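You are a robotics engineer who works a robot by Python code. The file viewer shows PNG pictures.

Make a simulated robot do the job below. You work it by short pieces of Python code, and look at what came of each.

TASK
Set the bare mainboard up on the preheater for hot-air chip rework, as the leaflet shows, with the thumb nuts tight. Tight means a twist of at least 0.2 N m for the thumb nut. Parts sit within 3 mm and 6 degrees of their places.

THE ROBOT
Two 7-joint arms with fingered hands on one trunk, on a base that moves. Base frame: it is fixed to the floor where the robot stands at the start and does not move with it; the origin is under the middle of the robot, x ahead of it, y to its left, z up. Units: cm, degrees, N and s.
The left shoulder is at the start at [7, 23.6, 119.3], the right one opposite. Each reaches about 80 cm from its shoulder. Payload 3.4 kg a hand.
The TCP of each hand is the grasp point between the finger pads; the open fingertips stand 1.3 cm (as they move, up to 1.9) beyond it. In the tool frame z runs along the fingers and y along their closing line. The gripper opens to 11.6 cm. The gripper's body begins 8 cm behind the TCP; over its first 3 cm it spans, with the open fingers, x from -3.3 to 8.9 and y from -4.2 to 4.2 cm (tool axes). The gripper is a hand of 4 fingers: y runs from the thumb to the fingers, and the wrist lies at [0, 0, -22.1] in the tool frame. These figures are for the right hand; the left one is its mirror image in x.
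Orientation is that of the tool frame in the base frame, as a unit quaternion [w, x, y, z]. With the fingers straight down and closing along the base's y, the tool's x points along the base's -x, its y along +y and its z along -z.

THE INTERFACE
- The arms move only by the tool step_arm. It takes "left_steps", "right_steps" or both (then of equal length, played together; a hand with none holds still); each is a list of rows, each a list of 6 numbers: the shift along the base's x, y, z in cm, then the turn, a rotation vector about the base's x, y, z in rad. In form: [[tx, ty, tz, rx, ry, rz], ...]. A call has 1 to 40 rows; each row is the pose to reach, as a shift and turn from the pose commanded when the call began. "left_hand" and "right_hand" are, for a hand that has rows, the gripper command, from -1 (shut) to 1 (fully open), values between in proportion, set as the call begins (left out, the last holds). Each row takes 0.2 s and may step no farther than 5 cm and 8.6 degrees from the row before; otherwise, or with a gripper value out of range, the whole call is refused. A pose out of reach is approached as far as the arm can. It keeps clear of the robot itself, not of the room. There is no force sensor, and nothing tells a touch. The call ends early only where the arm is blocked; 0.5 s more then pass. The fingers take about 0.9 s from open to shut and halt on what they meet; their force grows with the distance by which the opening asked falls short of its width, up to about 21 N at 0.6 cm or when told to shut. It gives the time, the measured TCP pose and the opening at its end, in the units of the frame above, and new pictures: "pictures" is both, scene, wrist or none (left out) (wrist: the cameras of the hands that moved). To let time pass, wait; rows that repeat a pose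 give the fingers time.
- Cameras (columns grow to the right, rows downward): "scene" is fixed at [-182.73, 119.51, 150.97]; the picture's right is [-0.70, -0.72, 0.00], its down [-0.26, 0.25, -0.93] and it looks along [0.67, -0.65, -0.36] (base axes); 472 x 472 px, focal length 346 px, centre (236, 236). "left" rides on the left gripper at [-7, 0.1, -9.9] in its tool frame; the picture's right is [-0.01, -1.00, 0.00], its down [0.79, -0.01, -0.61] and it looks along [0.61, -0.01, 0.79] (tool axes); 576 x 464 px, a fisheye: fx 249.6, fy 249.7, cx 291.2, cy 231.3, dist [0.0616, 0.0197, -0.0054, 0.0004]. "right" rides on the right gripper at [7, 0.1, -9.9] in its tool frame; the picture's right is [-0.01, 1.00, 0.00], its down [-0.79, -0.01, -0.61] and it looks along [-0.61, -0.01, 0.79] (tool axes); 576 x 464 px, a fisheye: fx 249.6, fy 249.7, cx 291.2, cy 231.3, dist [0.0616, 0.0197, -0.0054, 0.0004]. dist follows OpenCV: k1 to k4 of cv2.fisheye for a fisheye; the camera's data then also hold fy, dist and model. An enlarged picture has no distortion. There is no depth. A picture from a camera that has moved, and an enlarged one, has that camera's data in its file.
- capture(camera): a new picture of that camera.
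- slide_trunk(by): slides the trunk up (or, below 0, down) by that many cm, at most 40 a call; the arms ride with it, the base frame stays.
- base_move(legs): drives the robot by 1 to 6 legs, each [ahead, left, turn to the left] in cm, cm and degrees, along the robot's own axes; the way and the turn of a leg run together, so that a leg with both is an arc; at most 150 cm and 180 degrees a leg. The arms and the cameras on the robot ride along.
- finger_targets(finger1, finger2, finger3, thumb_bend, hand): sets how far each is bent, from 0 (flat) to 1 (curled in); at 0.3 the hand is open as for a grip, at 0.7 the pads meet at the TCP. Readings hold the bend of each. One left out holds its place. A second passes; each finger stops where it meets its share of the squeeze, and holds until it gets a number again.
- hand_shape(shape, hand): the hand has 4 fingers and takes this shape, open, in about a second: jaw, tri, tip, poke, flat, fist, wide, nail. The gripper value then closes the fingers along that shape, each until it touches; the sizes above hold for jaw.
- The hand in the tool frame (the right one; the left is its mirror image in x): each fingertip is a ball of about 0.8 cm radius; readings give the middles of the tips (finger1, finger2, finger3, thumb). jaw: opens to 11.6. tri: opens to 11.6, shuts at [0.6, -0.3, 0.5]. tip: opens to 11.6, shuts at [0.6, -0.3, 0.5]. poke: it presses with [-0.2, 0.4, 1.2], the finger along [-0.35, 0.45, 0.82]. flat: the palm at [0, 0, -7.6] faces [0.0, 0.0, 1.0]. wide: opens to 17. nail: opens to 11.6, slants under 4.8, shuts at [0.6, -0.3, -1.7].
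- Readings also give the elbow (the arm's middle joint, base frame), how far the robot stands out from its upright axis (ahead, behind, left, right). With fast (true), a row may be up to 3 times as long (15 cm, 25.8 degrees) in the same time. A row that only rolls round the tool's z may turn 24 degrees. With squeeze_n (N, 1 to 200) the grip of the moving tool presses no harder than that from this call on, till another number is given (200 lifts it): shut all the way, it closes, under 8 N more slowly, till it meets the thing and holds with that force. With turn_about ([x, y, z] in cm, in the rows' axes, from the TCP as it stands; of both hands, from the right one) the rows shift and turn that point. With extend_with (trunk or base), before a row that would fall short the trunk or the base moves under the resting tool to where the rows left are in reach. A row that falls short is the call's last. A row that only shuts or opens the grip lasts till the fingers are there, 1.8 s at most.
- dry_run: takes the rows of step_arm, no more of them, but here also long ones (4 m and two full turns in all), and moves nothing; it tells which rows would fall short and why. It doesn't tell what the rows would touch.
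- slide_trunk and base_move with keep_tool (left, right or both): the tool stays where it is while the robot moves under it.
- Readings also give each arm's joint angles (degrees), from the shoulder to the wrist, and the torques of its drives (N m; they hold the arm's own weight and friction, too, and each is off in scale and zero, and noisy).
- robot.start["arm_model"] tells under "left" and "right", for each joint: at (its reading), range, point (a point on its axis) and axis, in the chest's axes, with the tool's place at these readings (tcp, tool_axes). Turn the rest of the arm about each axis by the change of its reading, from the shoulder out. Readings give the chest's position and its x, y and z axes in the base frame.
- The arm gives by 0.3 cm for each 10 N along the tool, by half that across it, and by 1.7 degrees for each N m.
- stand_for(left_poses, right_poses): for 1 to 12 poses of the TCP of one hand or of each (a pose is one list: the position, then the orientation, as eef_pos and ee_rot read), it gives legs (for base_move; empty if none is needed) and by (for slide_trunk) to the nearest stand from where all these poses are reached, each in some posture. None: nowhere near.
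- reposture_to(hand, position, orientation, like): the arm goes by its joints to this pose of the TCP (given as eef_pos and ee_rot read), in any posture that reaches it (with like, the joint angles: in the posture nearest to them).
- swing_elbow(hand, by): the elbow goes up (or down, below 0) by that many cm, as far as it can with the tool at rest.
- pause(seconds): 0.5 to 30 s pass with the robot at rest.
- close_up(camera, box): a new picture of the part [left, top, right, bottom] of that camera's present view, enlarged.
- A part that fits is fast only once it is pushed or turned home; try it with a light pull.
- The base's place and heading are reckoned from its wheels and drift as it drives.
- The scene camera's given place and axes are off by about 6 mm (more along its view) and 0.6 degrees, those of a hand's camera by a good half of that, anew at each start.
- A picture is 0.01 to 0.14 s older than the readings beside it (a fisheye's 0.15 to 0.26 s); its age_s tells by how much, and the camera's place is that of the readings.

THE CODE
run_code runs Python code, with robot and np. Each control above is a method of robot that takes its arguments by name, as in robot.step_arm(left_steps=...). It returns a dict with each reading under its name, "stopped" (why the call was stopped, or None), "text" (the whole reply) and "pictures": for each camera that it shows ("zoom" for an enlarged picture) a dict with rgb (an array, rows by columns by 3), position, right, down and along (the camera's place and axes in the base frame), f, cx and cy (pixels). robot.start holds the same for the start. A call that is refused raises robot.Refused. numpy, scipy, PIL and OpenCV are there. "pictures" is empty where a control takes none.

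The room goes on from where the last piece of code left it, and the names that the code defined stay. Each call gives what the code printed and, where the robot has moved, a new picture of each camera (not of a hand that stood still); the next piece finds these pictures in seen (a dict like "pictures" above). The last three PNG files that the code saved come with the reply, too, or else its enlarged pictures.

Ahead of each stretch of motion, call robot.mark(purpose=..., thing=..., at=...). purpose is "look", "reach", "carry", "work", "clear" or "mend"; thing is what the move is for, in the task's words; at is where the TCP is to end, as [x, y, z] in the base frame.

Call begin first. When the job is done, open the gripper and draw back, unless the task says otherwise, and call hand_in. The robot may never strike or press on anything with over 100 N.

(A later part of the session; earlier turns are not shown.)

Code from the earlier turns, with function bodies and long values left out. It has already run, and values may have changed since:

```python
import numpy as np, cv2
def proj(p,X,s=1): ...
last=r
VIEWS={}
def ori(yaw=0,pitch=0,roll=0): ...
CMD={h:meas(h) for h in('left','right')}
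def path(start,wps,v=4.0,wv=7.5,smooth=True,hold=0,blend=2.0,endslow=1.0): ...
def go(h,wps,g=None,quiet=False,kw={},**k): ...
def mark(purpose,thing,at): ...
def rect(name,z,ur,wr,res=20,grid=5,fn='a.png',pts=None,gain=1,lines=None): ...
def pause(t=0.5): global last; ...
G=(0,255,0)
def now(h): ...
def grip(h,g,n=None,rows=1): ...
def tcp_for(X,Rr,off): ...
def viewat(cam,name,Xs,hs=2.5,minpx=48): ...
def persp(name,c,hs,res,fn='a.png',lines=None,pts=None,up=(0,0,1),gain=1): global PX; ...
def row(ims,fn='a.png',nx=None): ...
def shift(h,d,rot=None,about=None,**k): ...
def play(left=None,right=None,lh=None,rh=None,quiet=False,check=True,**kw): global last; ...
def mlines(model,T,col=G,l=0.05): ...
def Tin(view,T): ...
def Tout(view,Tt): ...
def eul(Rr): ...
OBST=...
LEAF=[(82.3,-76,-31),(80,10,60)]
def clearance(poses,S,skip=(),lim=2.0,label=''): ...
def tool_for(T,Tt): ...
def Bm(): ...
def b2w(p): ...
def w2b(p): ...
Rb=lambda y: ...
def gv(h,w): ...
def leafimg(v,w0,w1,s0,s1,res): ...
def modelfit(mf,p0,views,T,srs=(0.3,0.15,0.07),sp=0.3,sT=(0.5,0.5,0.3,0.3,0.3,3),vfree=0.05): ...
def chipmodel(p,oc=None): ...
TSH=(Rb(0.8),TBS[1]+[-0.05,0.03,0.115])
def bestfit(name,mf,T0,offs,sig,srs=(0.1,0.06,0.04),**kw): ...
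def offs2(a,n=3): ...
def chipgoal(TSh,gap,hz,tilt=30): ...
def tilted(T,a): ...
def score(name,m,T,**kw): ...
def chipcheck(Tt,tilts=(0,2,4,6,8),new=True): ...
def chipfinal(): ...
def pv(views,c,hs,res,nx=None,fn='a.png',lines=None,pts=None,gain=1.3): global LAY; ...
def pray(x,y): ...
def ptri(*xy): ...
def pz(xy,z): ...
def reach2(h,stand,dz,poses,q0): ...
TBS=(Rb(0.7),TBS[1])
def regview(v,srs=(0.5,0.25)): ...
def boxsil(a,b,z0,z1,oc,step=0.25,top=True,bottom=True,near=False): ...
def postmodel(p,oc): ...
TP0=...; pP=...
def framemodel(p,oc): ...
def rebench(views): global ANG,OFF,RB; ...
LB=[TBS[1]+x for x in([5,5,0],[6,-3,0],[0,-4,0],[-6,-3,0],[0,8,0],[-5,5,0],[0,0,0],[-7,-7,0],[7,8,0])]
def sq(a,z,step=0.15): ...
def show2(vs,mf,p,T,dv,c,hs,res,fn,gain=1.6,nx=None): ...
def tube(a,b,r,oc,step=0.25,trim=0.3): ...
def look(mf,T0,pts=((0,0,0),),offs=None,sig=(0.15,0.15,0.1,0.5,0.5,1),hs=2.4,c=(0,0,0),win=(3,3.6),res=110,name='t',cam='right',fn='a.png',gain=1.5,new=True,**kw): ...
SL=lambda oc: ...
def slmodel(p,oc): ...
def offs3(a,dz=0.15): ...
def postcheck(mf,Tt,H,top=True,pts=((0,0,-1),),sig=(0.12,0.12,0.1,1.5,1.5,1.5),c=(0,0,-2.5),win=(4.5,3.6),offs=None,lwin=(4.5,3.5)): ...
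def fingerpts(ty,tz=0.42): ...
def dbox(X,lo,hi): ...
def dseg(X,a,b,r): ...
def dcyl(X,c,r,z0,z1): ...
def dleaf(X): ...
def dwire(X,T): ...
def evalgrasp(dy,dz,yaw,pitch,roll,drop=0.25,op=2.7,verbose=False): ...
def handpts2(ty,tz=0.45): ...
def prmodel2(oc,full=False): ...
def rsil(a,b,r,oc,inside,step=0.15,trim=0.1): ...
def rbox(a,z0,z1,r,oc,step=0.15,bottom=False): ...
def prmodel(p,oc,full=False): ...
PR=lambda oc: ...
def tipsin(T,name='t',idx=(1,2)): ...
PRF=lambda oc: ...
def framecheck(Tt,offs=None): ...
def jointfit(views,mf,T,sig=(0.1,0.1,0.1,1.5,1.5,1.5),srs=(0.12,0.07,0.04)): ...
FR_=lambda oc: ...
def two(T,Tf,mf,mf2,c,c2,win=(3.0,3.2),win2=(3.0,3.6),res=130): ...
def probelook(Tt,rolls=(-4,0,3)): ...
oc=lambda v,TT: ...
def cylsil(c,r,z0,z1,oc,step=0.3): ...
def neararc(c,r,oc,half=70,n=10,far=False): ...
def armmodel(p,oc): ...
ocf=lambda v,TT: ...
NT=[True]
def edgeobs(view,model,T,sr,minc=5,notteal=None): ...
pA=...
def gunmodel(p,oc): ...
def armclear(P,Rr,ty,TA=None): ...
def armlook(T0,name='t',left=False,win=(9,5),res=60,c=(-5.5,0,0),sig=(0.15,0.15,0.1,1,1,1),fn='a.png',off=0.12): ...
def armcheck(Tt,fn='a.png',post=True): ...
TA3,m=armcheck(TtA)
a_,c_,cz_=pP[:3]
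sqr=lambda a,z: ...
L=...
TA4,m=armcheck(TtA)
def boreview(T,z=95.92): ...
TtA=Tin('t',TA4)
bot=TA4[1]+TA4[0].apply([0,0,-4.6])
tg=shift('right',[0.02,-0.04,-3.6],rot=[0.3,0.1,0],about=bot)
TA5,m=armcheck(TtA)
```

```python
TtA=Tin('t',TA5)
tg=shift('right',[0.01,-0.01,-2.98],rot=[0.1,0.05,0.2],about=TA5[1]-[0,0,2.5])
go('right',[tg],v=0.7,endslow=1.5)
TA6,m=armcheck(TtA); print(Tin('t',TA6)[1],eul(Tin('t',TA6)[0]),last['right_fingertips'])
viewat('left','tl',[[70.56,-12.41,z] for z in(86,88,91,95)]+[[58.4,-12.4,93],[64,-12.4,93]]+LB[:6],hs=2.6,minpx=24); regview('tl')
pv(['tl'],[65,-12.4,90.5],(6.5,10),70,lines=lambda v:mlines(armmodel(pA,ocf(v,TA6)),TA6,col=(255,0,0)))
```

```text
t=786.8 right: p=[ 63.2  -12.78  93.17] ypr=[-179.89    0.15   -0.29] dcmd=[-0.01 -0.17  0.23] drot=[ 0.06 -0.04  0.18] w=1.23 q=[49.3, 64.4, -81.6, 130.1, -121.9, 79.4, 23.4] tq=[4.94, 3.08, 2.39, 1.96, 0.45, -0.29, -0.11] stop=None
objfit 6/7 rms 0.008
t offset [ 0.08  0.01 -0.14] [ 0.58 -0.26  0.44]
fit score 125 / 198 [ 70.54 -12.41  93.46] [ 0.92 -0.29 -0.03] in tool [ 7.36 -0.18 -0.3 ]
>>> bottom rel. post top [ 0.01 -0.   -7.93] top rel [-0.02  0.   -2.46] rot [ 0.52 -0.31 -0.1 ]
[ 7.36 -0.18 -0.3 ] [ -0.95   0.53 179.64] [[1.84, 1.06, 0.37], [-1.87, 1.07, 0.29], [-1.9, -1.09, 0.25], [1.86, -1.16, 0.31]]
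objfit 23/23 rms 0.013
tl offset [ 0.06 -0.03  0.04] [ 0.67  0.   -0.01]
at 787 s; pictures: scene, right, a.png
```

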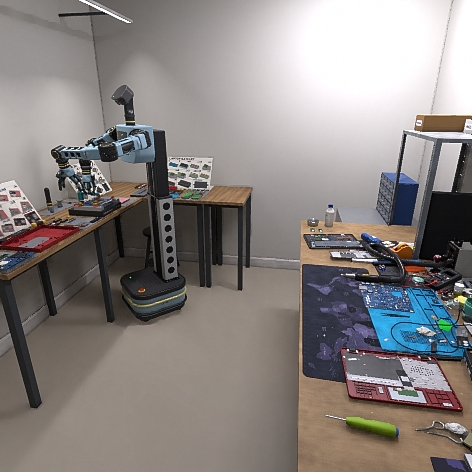

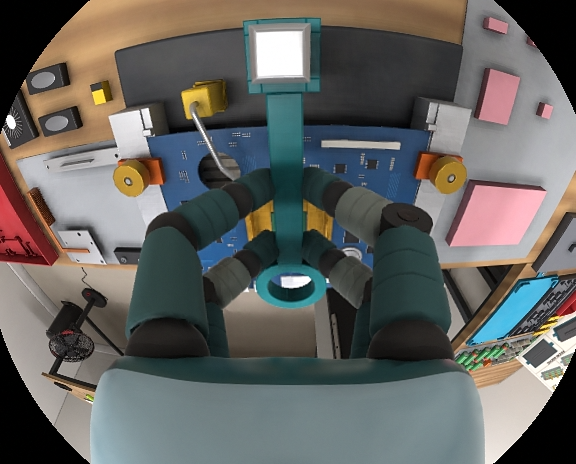

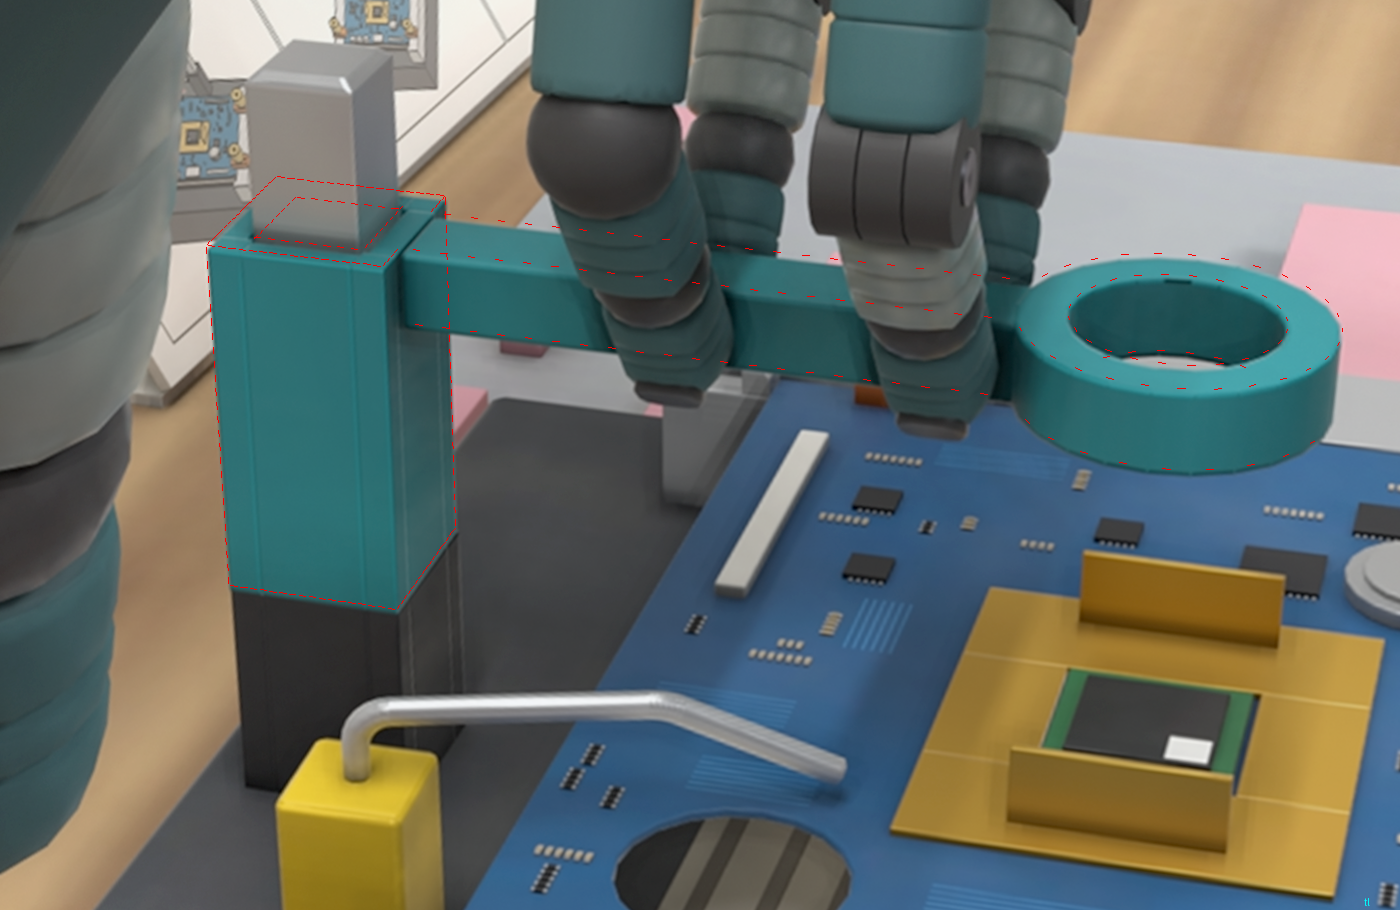

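```python
NT[0]=False
TA7=jointfit(['t','tl'],lambda oc:armmodel(pA,oc),(TA6[0],TA6[1]-[0,0,0.05]),srs=(0.1,0.06,0.04)); NT[0]=True
print(TA7[1],eul(TA7[0]),'ring',TA7[1]+TA7[0].apply([-pA[3],0,0]),'shield',TSH[1])
pv(['R28','R22','R24','R3','R29','R27'],[82.3,-22.5,81],(2.8,3),100,nx=3)
```

```text
joint [ 0.01 -0.01 -0.03 -0.25  0.16 -0.26] [(96, 178), (205, 242)]
[ 70.55 -12.42  93.38] [ 0.66 -0.13 -0.27] ring [ 58.36 -12.56  93.35] shield [ 58.35 -12.44  87.09]
at 787 s; pictures: a.png
```

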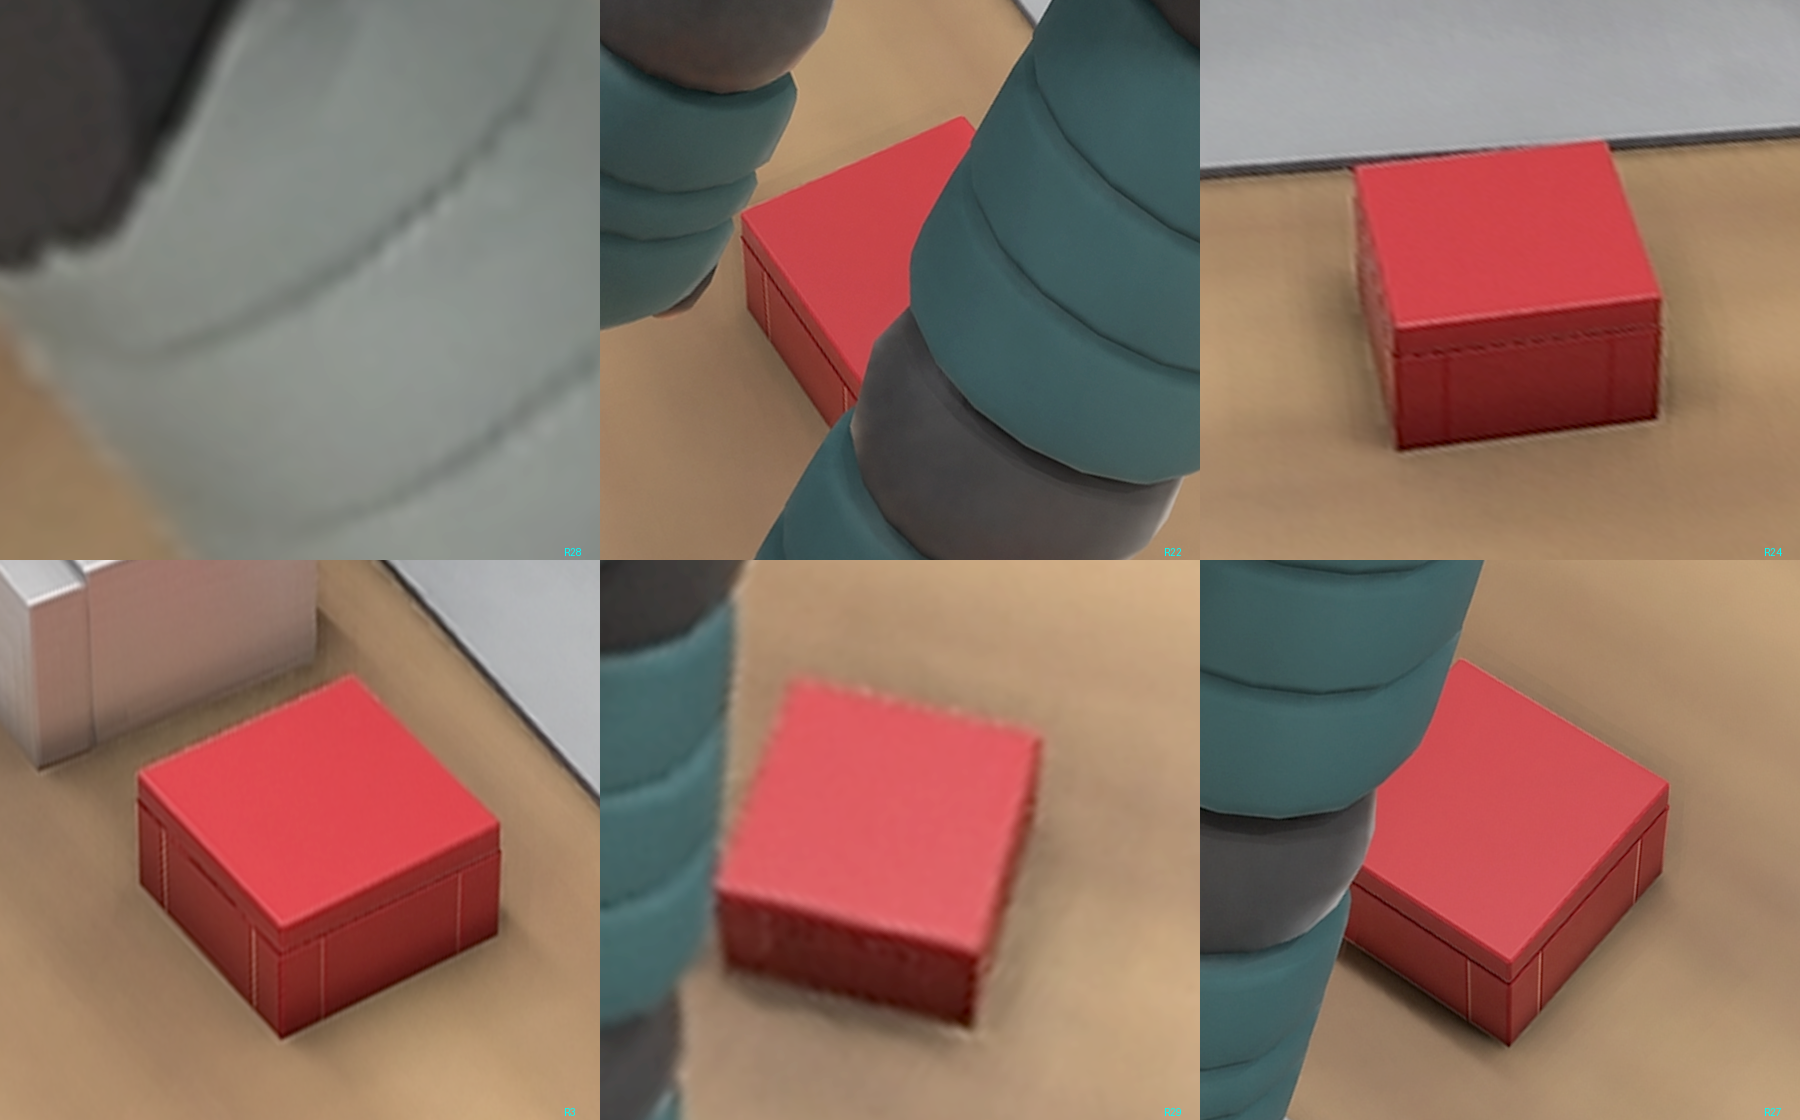

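```python
print(ptri((1357,168),(139,773)),ptri((1606,142),(498,824)) if False else '',ptri((1395,328),(139,773),(742,215)),ptri((1660,296),(282,928)),ptri((1606,142),(498,824)),ptri((1357,168),(350,674),(963,117)))
def capmodel(p,oc):
    a,H=p[:2]; return boxsil(a,a,-H,0,oc,0.2,top=2,near=True)
C0=np.mean([ptri((1395,328),(139,773),(742,215))[0],ptri((1660,296),(282,928))[0],ptri((1606,142),(498,824))[0],ptri((1357,168),(350,674),(963,117))[0]],0); print(C0)
pC,TC0,dv=modelfit(capmodel,[1.31,1.65],['R24','R3','R22','R27'],(Rb(1),C0),srs=(0.15,0.08,0.05),sp=0.1,sT=(0.2,0.2,0.1,0.3,0.3,4))
pv(['R24','R3','R27'],TC0[1]-[0,0,0.6],(2.6,2.8),100,nx=3,lines=lambda v:mlines(capmodel(pC,ocf(v,TC0)),TC0,col=G))
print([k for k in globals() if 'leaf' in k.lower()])
```

```text
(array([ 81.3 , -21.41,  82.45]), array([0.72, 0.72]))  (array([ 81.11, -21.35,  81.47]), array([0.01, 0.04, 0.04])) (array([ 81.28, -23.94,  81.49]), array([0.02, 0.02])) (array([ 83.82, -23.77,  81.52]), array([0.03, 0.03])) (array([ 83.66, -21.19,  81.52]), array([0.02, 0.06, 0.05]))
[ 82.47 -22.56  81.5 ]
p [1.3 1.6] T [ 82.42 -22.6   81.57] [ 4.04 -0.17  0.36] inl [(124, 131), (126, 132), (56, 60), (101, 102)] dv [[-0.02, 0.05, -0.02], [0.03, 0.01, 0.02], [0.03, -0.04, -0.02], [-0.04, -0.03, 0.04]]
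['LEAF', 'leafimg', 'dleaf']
at 787 s; pictures: a.png
```

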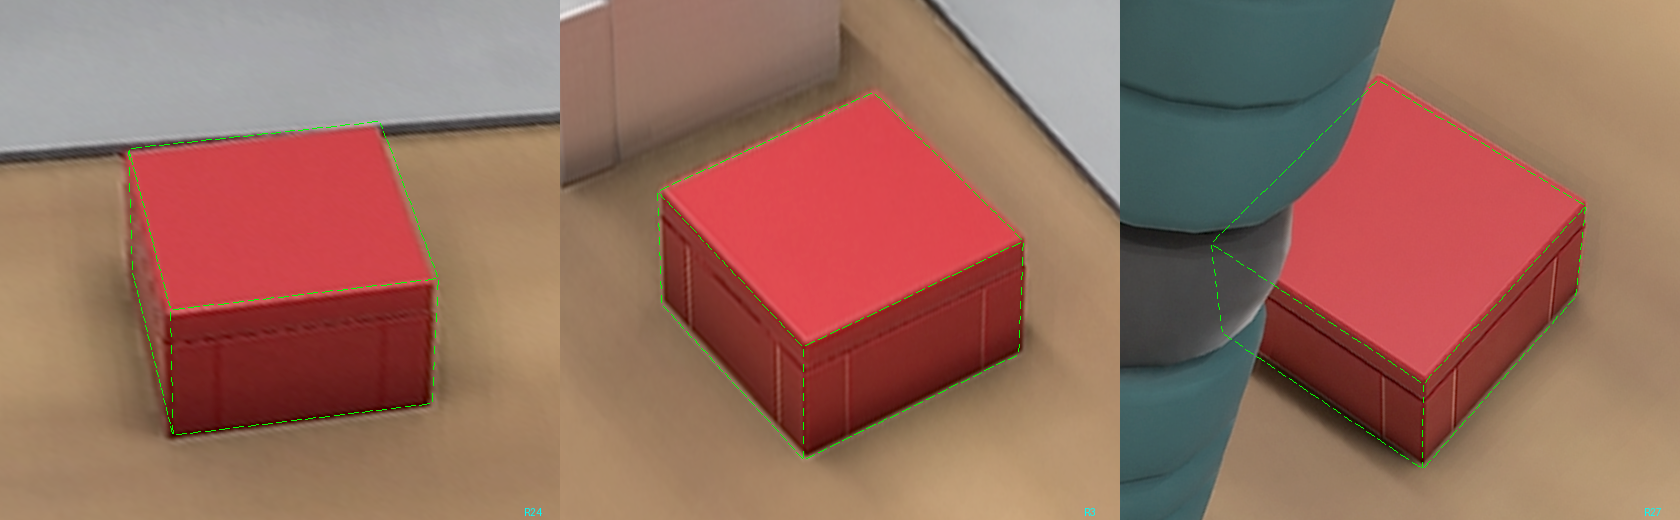

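```python
print(LEAF)
for v in VIEWS:
    V=VIEWS[v]
    if V['cam']!='scene':
        try:
            n=0
            for t in V['tiles']:
                o=w2b(t['position']); d=Bm().T@np.array(t['along']); nn=np.array([-0.857,0,0.514]); s=((np.array([82.3,0,81])-o)@nn)/(d@nn); X=o+s*d
                if s>0 and -65<X[1]<-31 and 81<X[2]<105: n+=1
            if n: print(v,n,end='; ')
        except Exception as e: pass
```

```text
(v, w0, w1, s0, s1, res)
[(82.3, -76, -31), (80, 10, 60)]
R1 28; R2 9; R3 12;
at 787 s; pictures: none, as the robot has not moved
```

```python
leafimg('R3',-76,-30,-1,32,40).save('a.png')
leafimg('R1',-58,-30,-1,22,65).save('b.png')
```

```text
at 787 s; pictures: a.png, b.png
```

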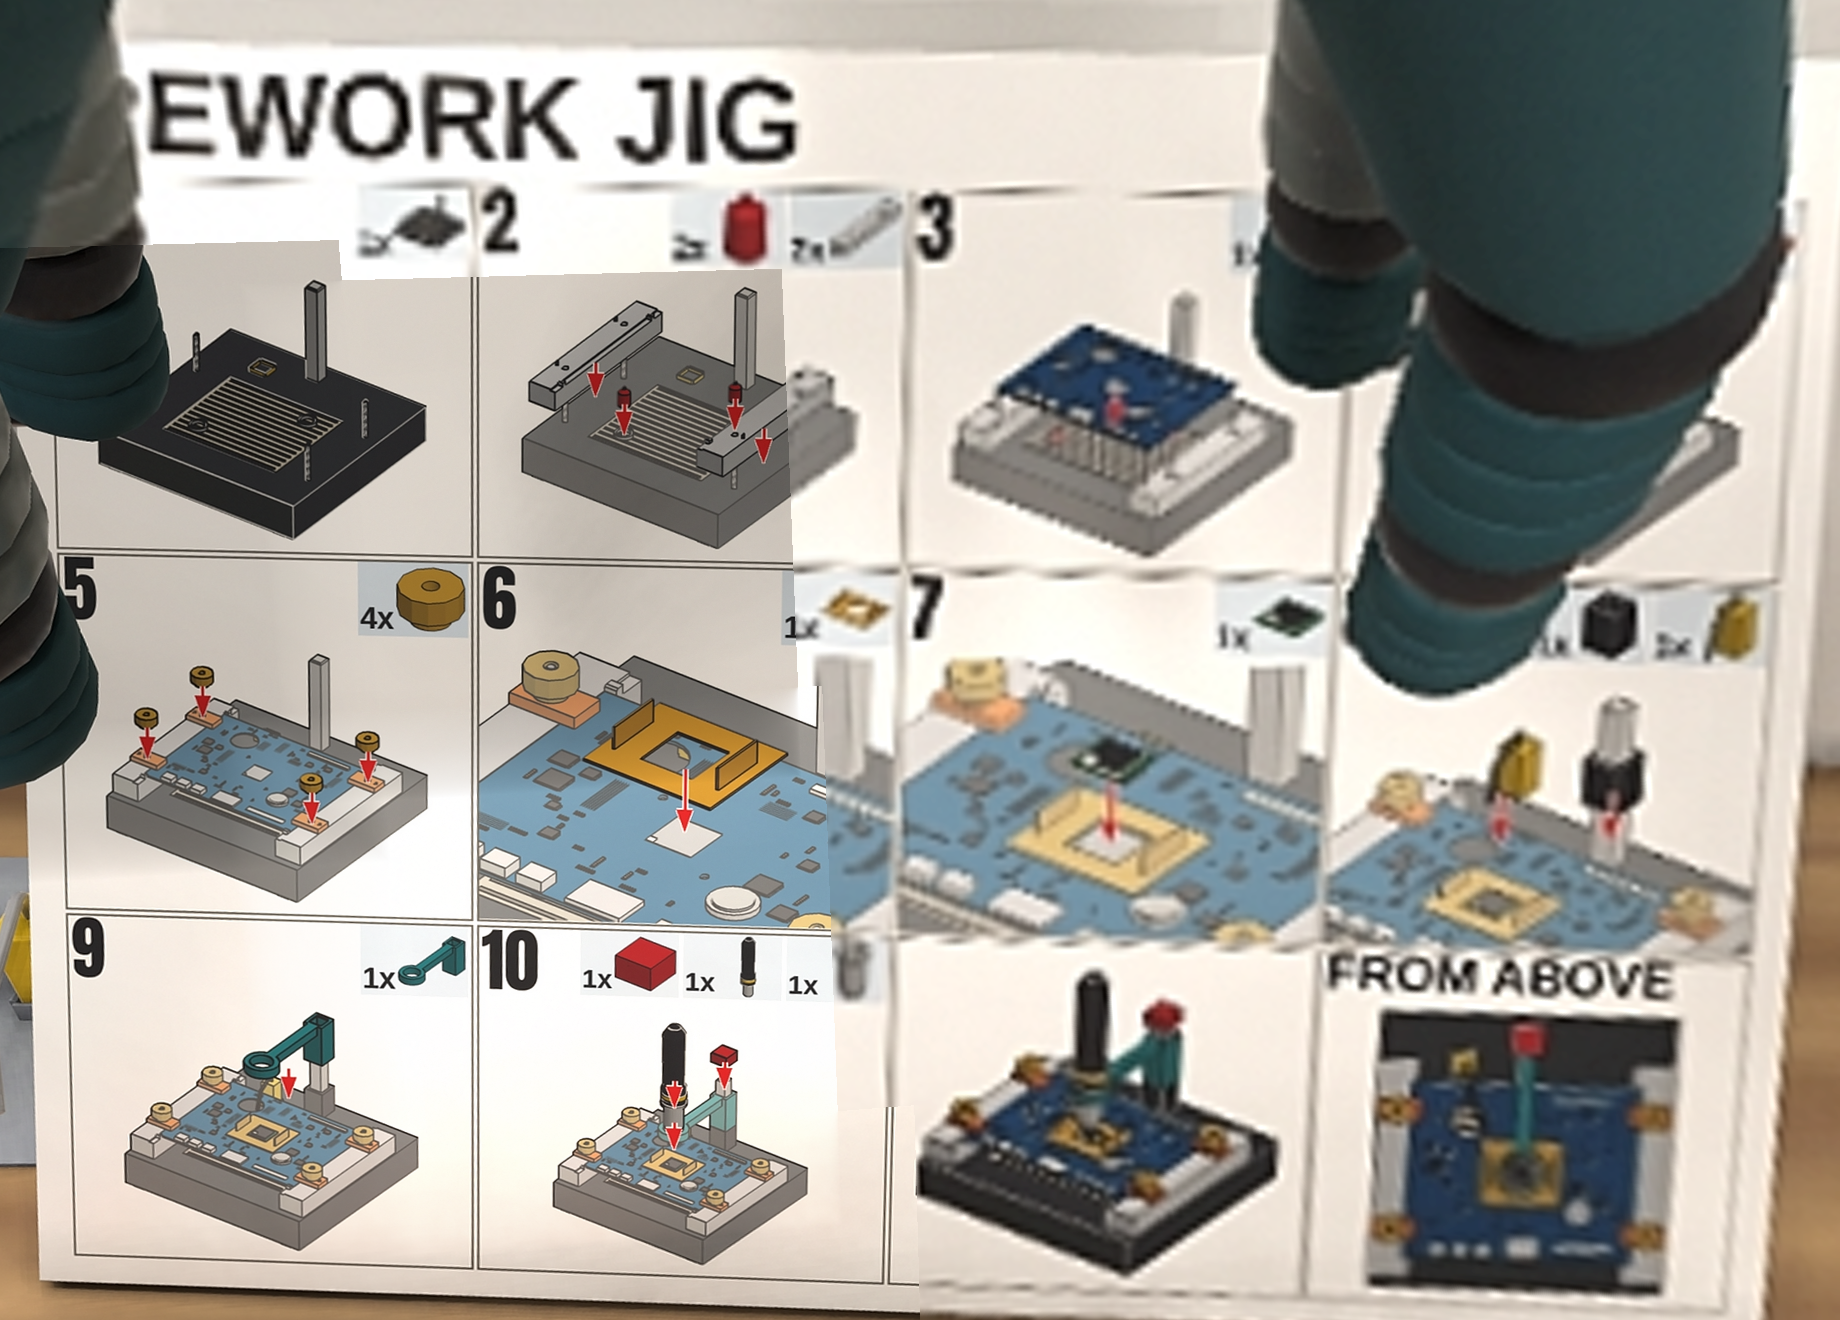

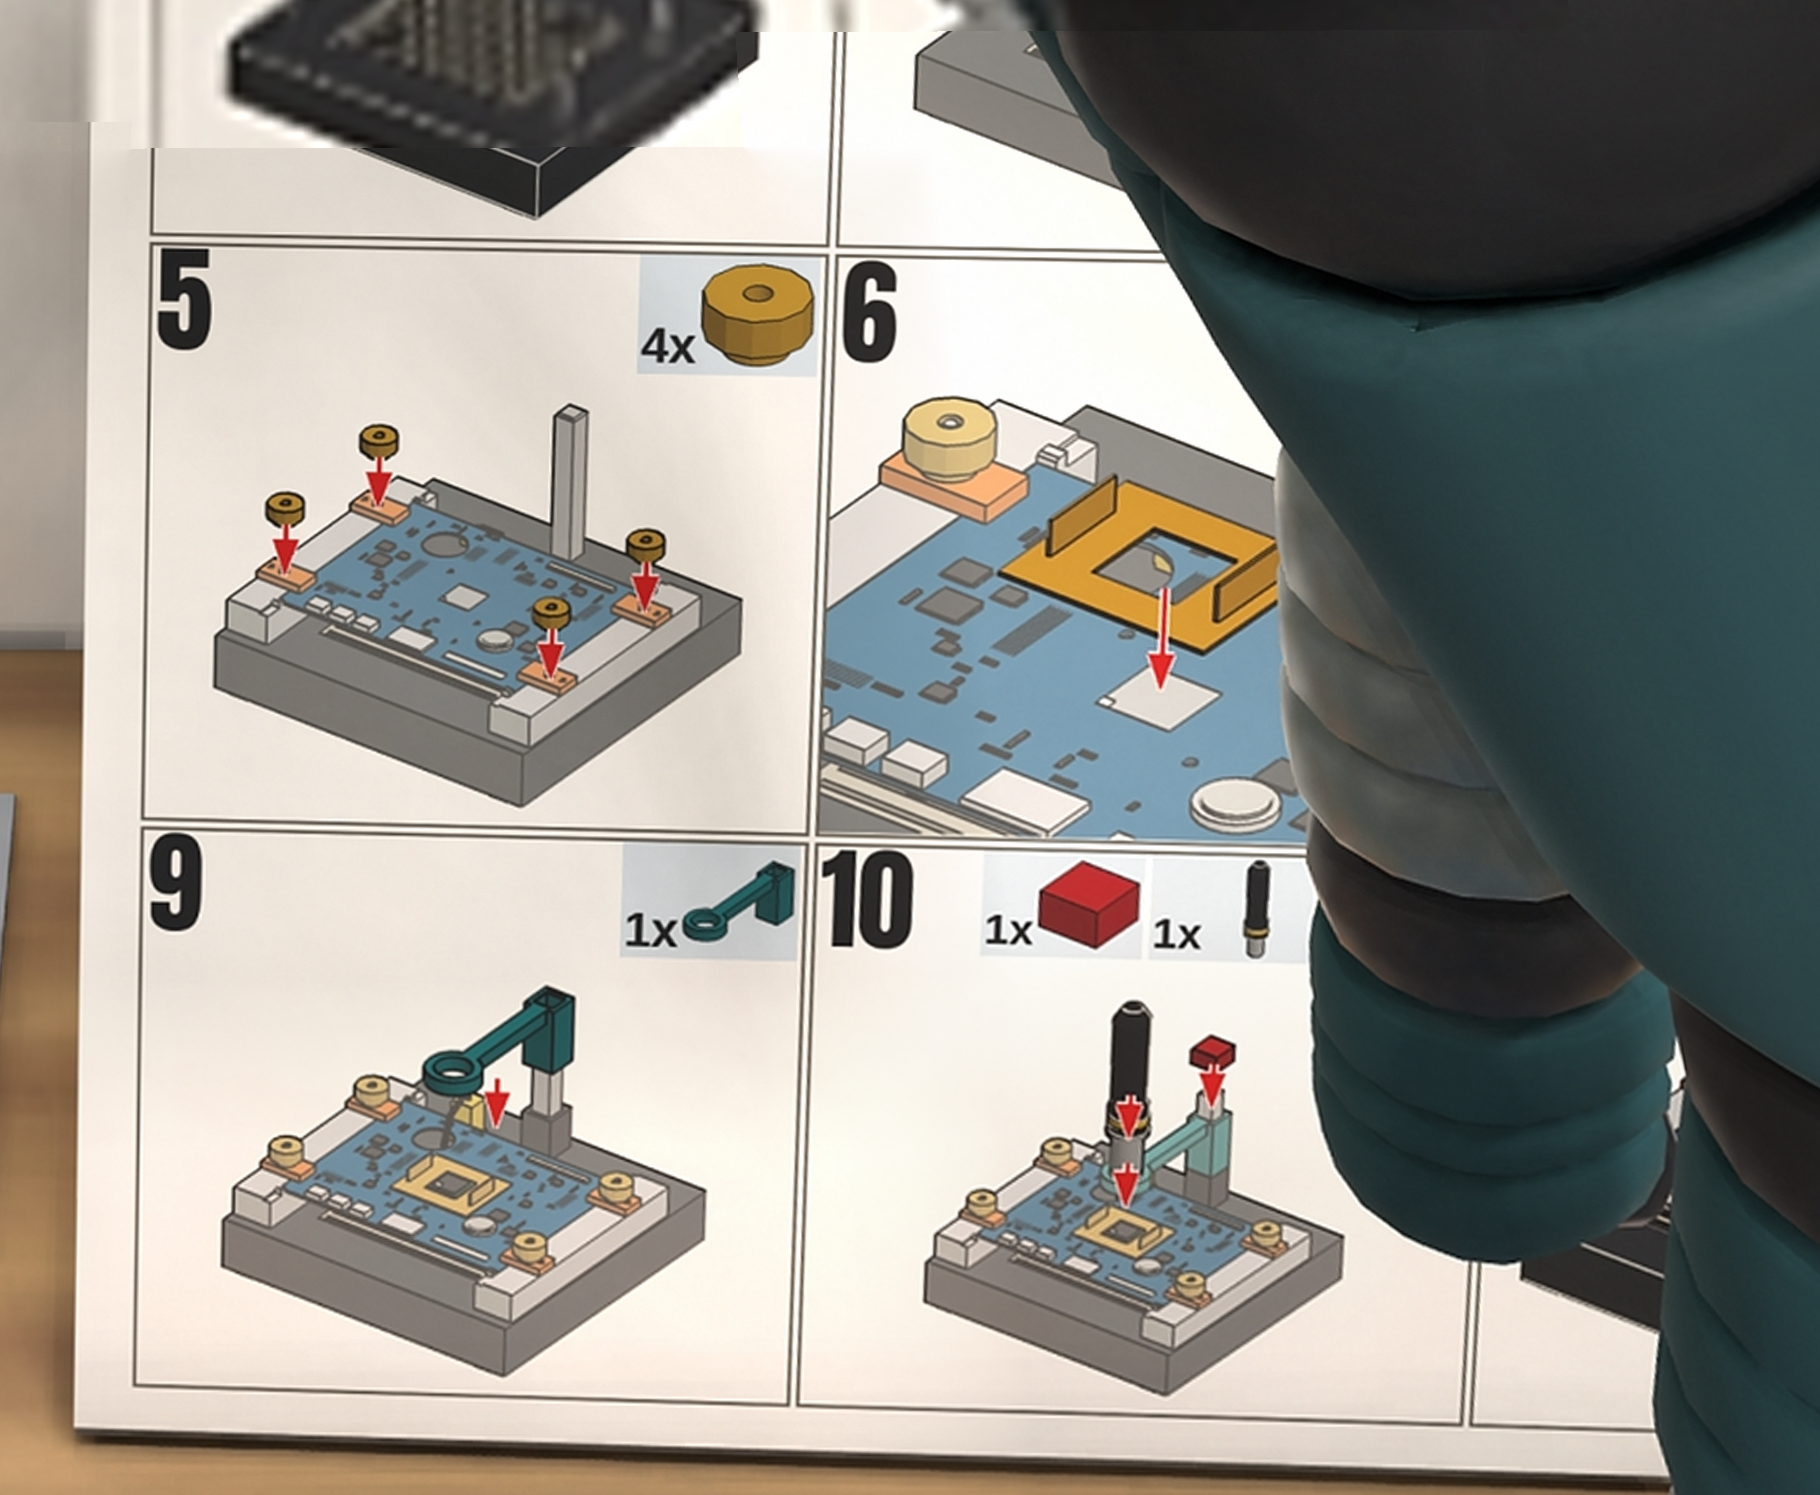

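```python
TAR=TA7
for k in('tealS','tealB','tealR'): OBST.pop(k,None)
OBST['armS']=([69.2,-13.75,87],[71.9,-11.05,93.4]); OBST['armB']=([60.4,-13.2,92.2],[69.3,-11.75,93.4]); OBST['armR']=([56.15,-14.75,92.2],[60.55,-10.35,93.4]); OBST['cap']=([81,-24,80],[83.8,-21.2,81.6])
TC0=(Rb(4.0),np.array([82.43,-22.6,81.57])); pC=np.array([1.3,1.56])
PINR=np.array([1.88,0,0.42])
RC=ori(184,-2); PCg=tcp_for(TC0[1]+[0,0,-0.42],RC,PINR); print(PCg,'idle z',(PCg+RC.apply([-1.9,0,0.42]))[2])
P0,R0=CMD['right']
wps=[(P0+[0,0,3.2],R0),(np.array([66,-18.5,98.]),ori(181)),(np.array([76.5,-22.7,92.5]),RC),(PCg+[0,0,2.8],RC)]
ps=path((P0+[0,0.05,0.15],R0),wps,v=3.6)
S=handpts2([2.7,2.7,-2.7,-2.7]); clearance(ps,S,lim=2.5)
print([round(float((dleaf(r.apply(S[:,:3])+p)-S[:,3]).min()),1) for p,r in ps])
```

```text
[ 80.54 -22.73  81.5 ] idle z 81.01807990246454
 clearances (cm,row): {'armB': (1.06, 0), 'armR': (0.09, 0), 'post': (2.21, 3), 'cap': (1.84, 10)}
[25.7, 25.9, 24.0, 21.5, 18.0, 14.5, 11.1, 8.3, 6.3, 4.7, 4.2]
at 787 s; pictures: none, as the robot has not moved
```

```python
RC=ori(184,1.5); PCg=tcp_for(TC0[1]+[0,0,-0.42],RC,PINR)
mark('clear','teal arm',P0+[0,0,3.2])
Pa=P0+[0,0.07,0.18]
play(right=[(Pa,R0)]*4,rh=gv('right',3.8)); print(last['right_fingertips'])
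wps=[(P0+[0,0,3.2],R0),(np.array([66,-18.5,98.]),ori(181)),(np.array([76.5,-22.7,92.5]),RC),(PCg+[0,0,2.8],RC)]
ps=path(CMD['right'],wps,v=3.4)
mark('reach','red cap',PCg)
play(right=ps)
CAP=lambda oc:capmodel(pC,oc)
TC1=look(CAP,TC0,pts=[(0,0,-0.7)],offs=offs3(0.15,0.12),sig=(0.15,0.15,0.12,0.3,0.3,1.5),win=(3.5,4.5),res=100); print(TC1[1]-TC0[1]); tipsin(TC1,idx=(0,3))
```

```text
t=788.2 right: p=[ 63.11 -12.68  93.01] ypr=[-179.89    0.29   -0.21] dcmd=[-0.1  -0.14 -0.11] drot=[-0.01  0.1   0.19] w=3.89 q=[49.2, 64.2, -81.5, 129.9, -121.8, 79.3, 23.2] tq=[7.78, 3.82, 5.02, 2.29, -0.01, -0.09, -0.16] stop=None
[[1.9, 2.67, 0.45], [-1.96, 2.75, 0.37], [-1.9, -2.68, 0.54], [1.85, -2.69, 0.43]]
t=791.3 right: p=[ 80.73 -22.98  84.34] ypr=[-175.9     1.49    0.07] dcmd=[ 0.16 -0.25 -0.08] drot=[-0.07 -0.02  0.1 ] w=3.88 q=[47.0, 75.3, -85.5, 97.5, -106.3, 55.5, -21.6] tq=[6.85, 6.71, 5.07, 0.67, 0.01, -0.16, -0.07] stop=None
fit score 105 / 106 [ 82.46 -22.63  81.6 ] [ 3.95 -0.04  0.03] in tool [1.86 0.03 2.66]
[ 0.03 -0.03  0.03]
tips in part frame [[0.1, -2.64, 2.2], [0.04, 2.72, 2.23]]
at 791 s; pictures: scene, right, a.png
```

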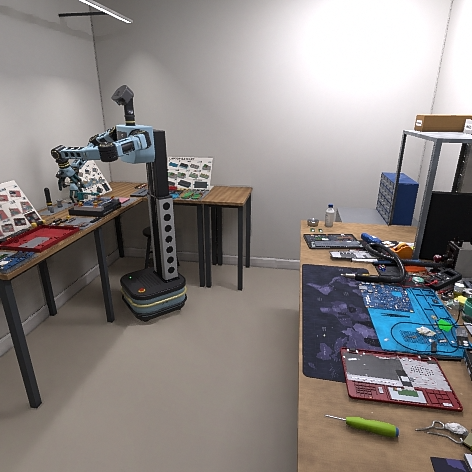

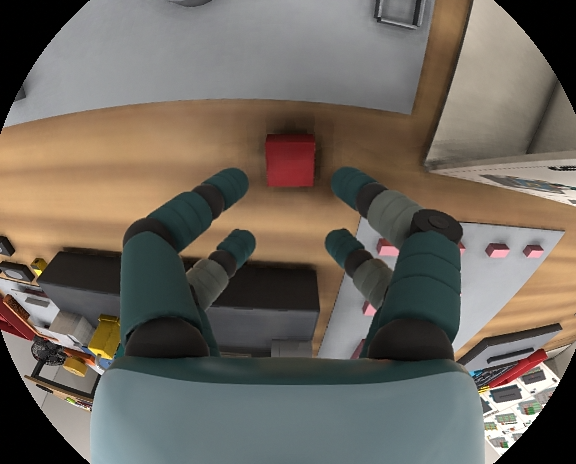

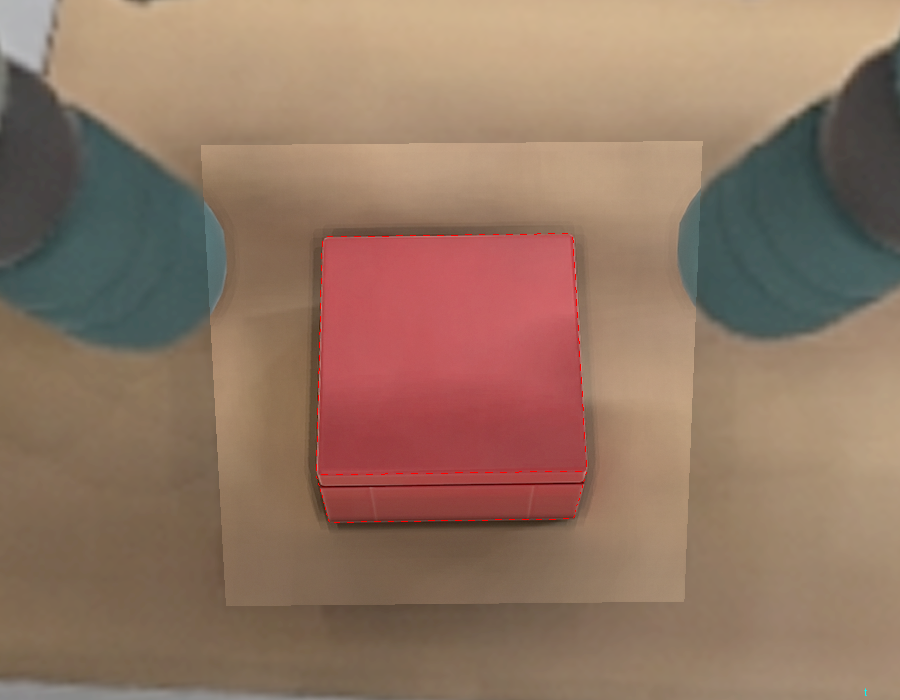

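```python
go('right',[shift('right',[-0.06,-0.03,-2.64])],v=1.5)
TC2=look(CAP,TC1,pts=[(0,0,-0.7)],offs=offs3(0.1,0.1),sig=(0.15,0.15,0.12,0.3,0.3,1.5),win=(3.5,4.5),res=100); tipsin(TC2,idx=(0,3))
```

```text
t=792.4 right: p=[ 80.62 -23.01  81.62] ypr=[-175.9     1.49    0.07] dcmd=[ 0.12 -0.25 -0.16] drot=[-0.07 -0.02  0.1 ] w=3.88 q=[44.8, 71.8, -86.3, 92.9, -107.1, 52.6, -22.0] tq=[7.14, 6.24, 4.55, 0.21, -0.05, -0.18, -0.04] stop=None
fit score 97 / 106 [ 82.63 -22.63  81.67] [ 4.17 -0.2   0.06] in tool [ 2.05  0.05 -0.1 ]
tips in part frame [[-0.17, -2.62, -0.55], [-0.21, 2.74, -0.53]]
at 792 s; pictures: scene, right, a.png
```

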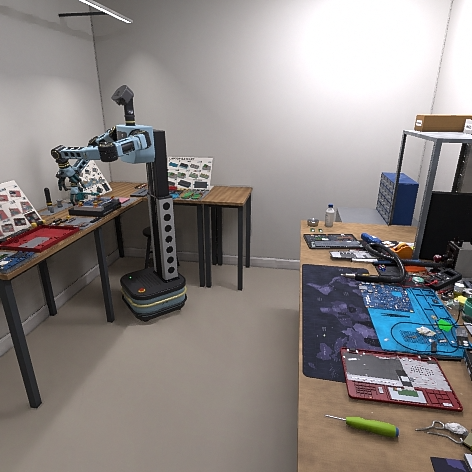

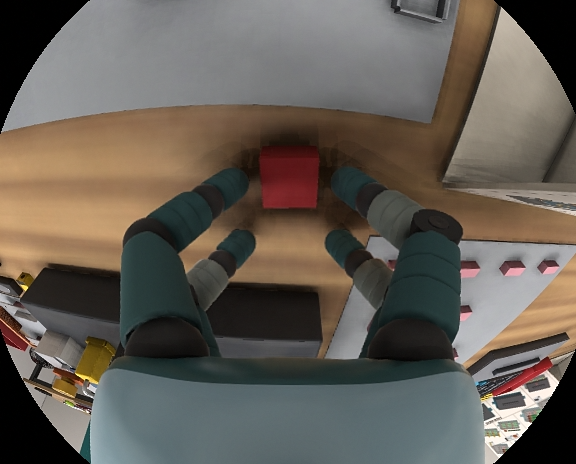

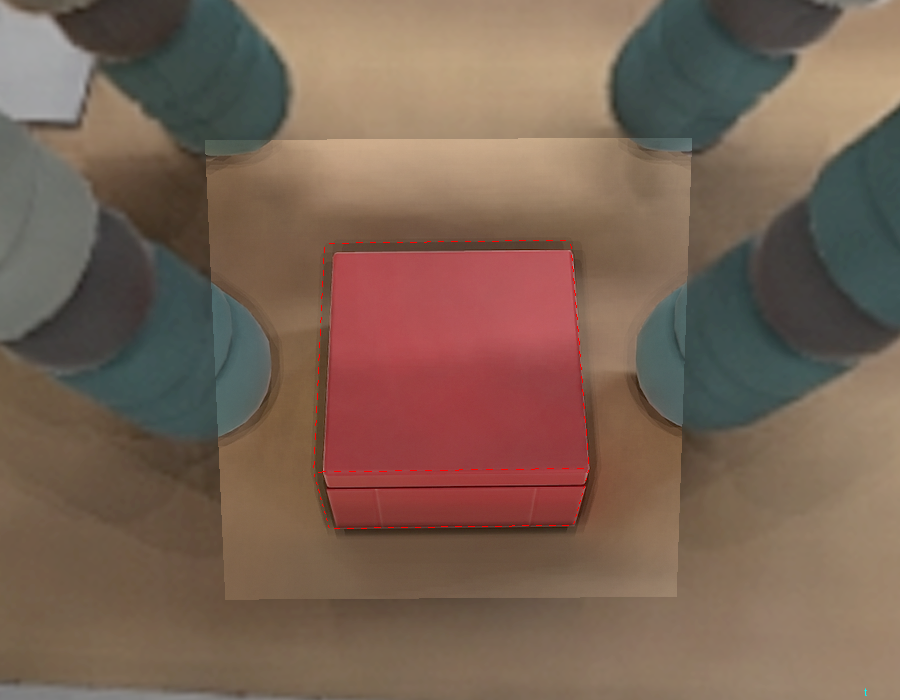

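```python
TC2,m=bestfit('t',CAP,(TC1[0],TC1[1]+[0.05,0,-0.1]),[[x,y,z] for x in(-0.05,0.05) for y in(-0.05,0.03) for z in(-0.1,0,0.1)],(0.1,0.1,0.15,0.3,0.3,1),srs=(0.04,0.03)); tipsin(TC2,idx=(0,3))
persp('t',TC2[1],(2.5,3.5),140,gain=1.5,lines=mlines(m,TC2,col=G,l=0.03))
```

```text
fit score 90 / 106 [ 82.52 -22.59  81.34] [ 4.02 -0.11  0.05] in tool [ 1.95 -0.    0.23]
tips in part frame [[-0.05, -2.67, -0.22], [-0.11, 2.69, -0.2]]
at 792 s; pictures: a.png
```

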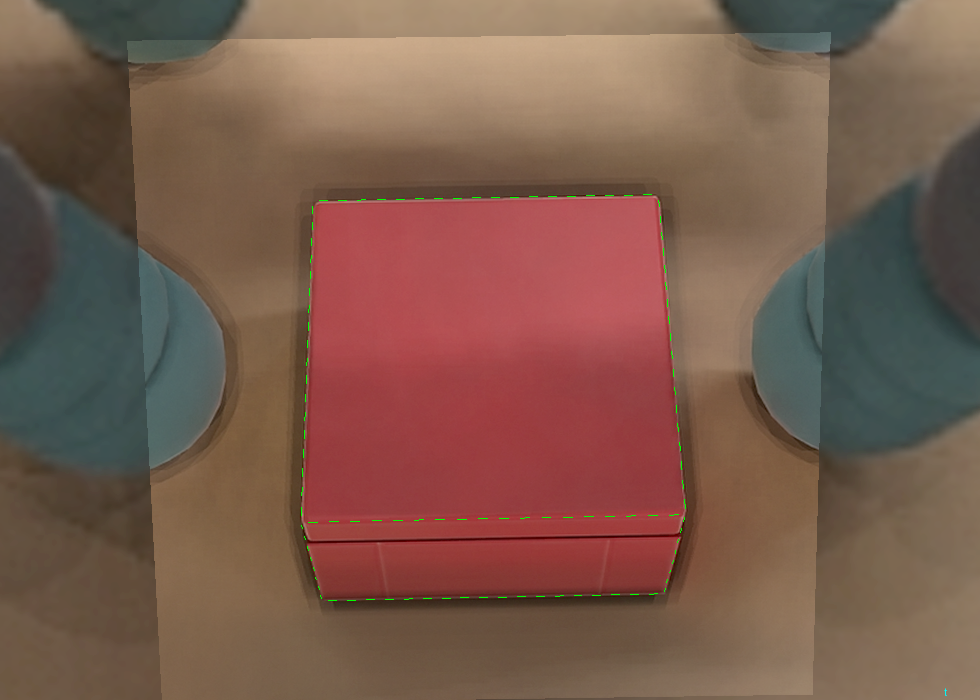

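```python
P0,R0=CMD['right']; P1=P0+[0.05,0,-0.09]
play(right=[(P1,R0)],quiet=True)
grip('right',-1,5); pause(0.7); print(last['right_fingertips'])
def caplook(T0,fn='a.png',a=0.06,sig=(0.1,0.1,0.15,2,2,2)):
    viewat('right','t',[T0[1]+[0,0,-0.7]],hs=2.4,minpx=30)
    T,m=bestfit('t',CAP,T0,[[x,y,z] for x in(-a,a) for y in(-a,0,a) for z in(-0.15,0,0.15)],sig,srs=(0.05,0.035)); tipsin(T,idx=(0,3))
    if fn: persp('t',T[1],(2.5,3.5),140,fn=fn,gain=1.5,lines=mlines(m,T,col=G,l=0.03))
    return T
TC3=caplook((TC2[0],TC2[1]+[0,0,0.08]),fn=None); TtC=Tin('t',TC3)
TCF=(Rb(0.4),np.array([70.56,-12.41,96.25]))
mark('carry','red cap',tool_for(TCF,TtC)[0])
go('right',[(P1+[0,0,1.5],R0)],v=0.8)
TC4=caplook(Tout(now('right'),TtC)); TtC=Tin('t',TC4); print(TtC[1],eul(TtC[0]),last['right_fingertips'])
```

```text
grip 1.77 [[1.95, 2.3, 0.54], [-1.89, 1.03, 0.44], [-1.89, -0.89, 0.51], [1.83, -1.9, 0.56]] [0.6, 0.69, 0.69, 0.62] None
[[1.88, 2.18, 0.5], [-1.93, 0.7, 0.43], [-1.82, -0.57, 0.51], [1.73, -1.9, 0.49]]
fit score 56 / 106 [ 82.58 -22.71  81.4 ] [3.79 0.88 0.14] in tool [1.83 0.02 0.25]
tips in part frame [[0.05, -2.16, -0.24], [-0.11, 1.92, -0.24]]
t=796.6 right: p=[ 80.61 -22.91  83.04] ypr=[-175.9     1.49    0.07] dcmd=[ 0.05 -0.15 -0.15] drot=[-0.07 -0.02  0.1 ] w=1.34 q=[45.6, 73.7, -85.5, 95.5, -106.9, 54.2, -21.6] tq=[7.82, 6.1, 5.16, 0.78, 0.08, -0.09, -0.14] stop=None
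fit score 89 / 106 [ 82.39 -22.8   83.17] [ 3.9  -1.01  0.55] in tool [ 1.85  0.16 -0.17]
tips in part frame [[0.07, -1.92, -0.6], [-0.11, 1.97, -0.58]]
[ 1.85  0.16 -0.17] [   0.07    2.57 -179.51] [[1.94, 2.07, 0.45], [-1.85, 0.62, 0.5], [-1.88, -0.54, 0.46], [1.77, -1.82, 0.4]]
at 797 s; pictures: scene, right, a.png
```

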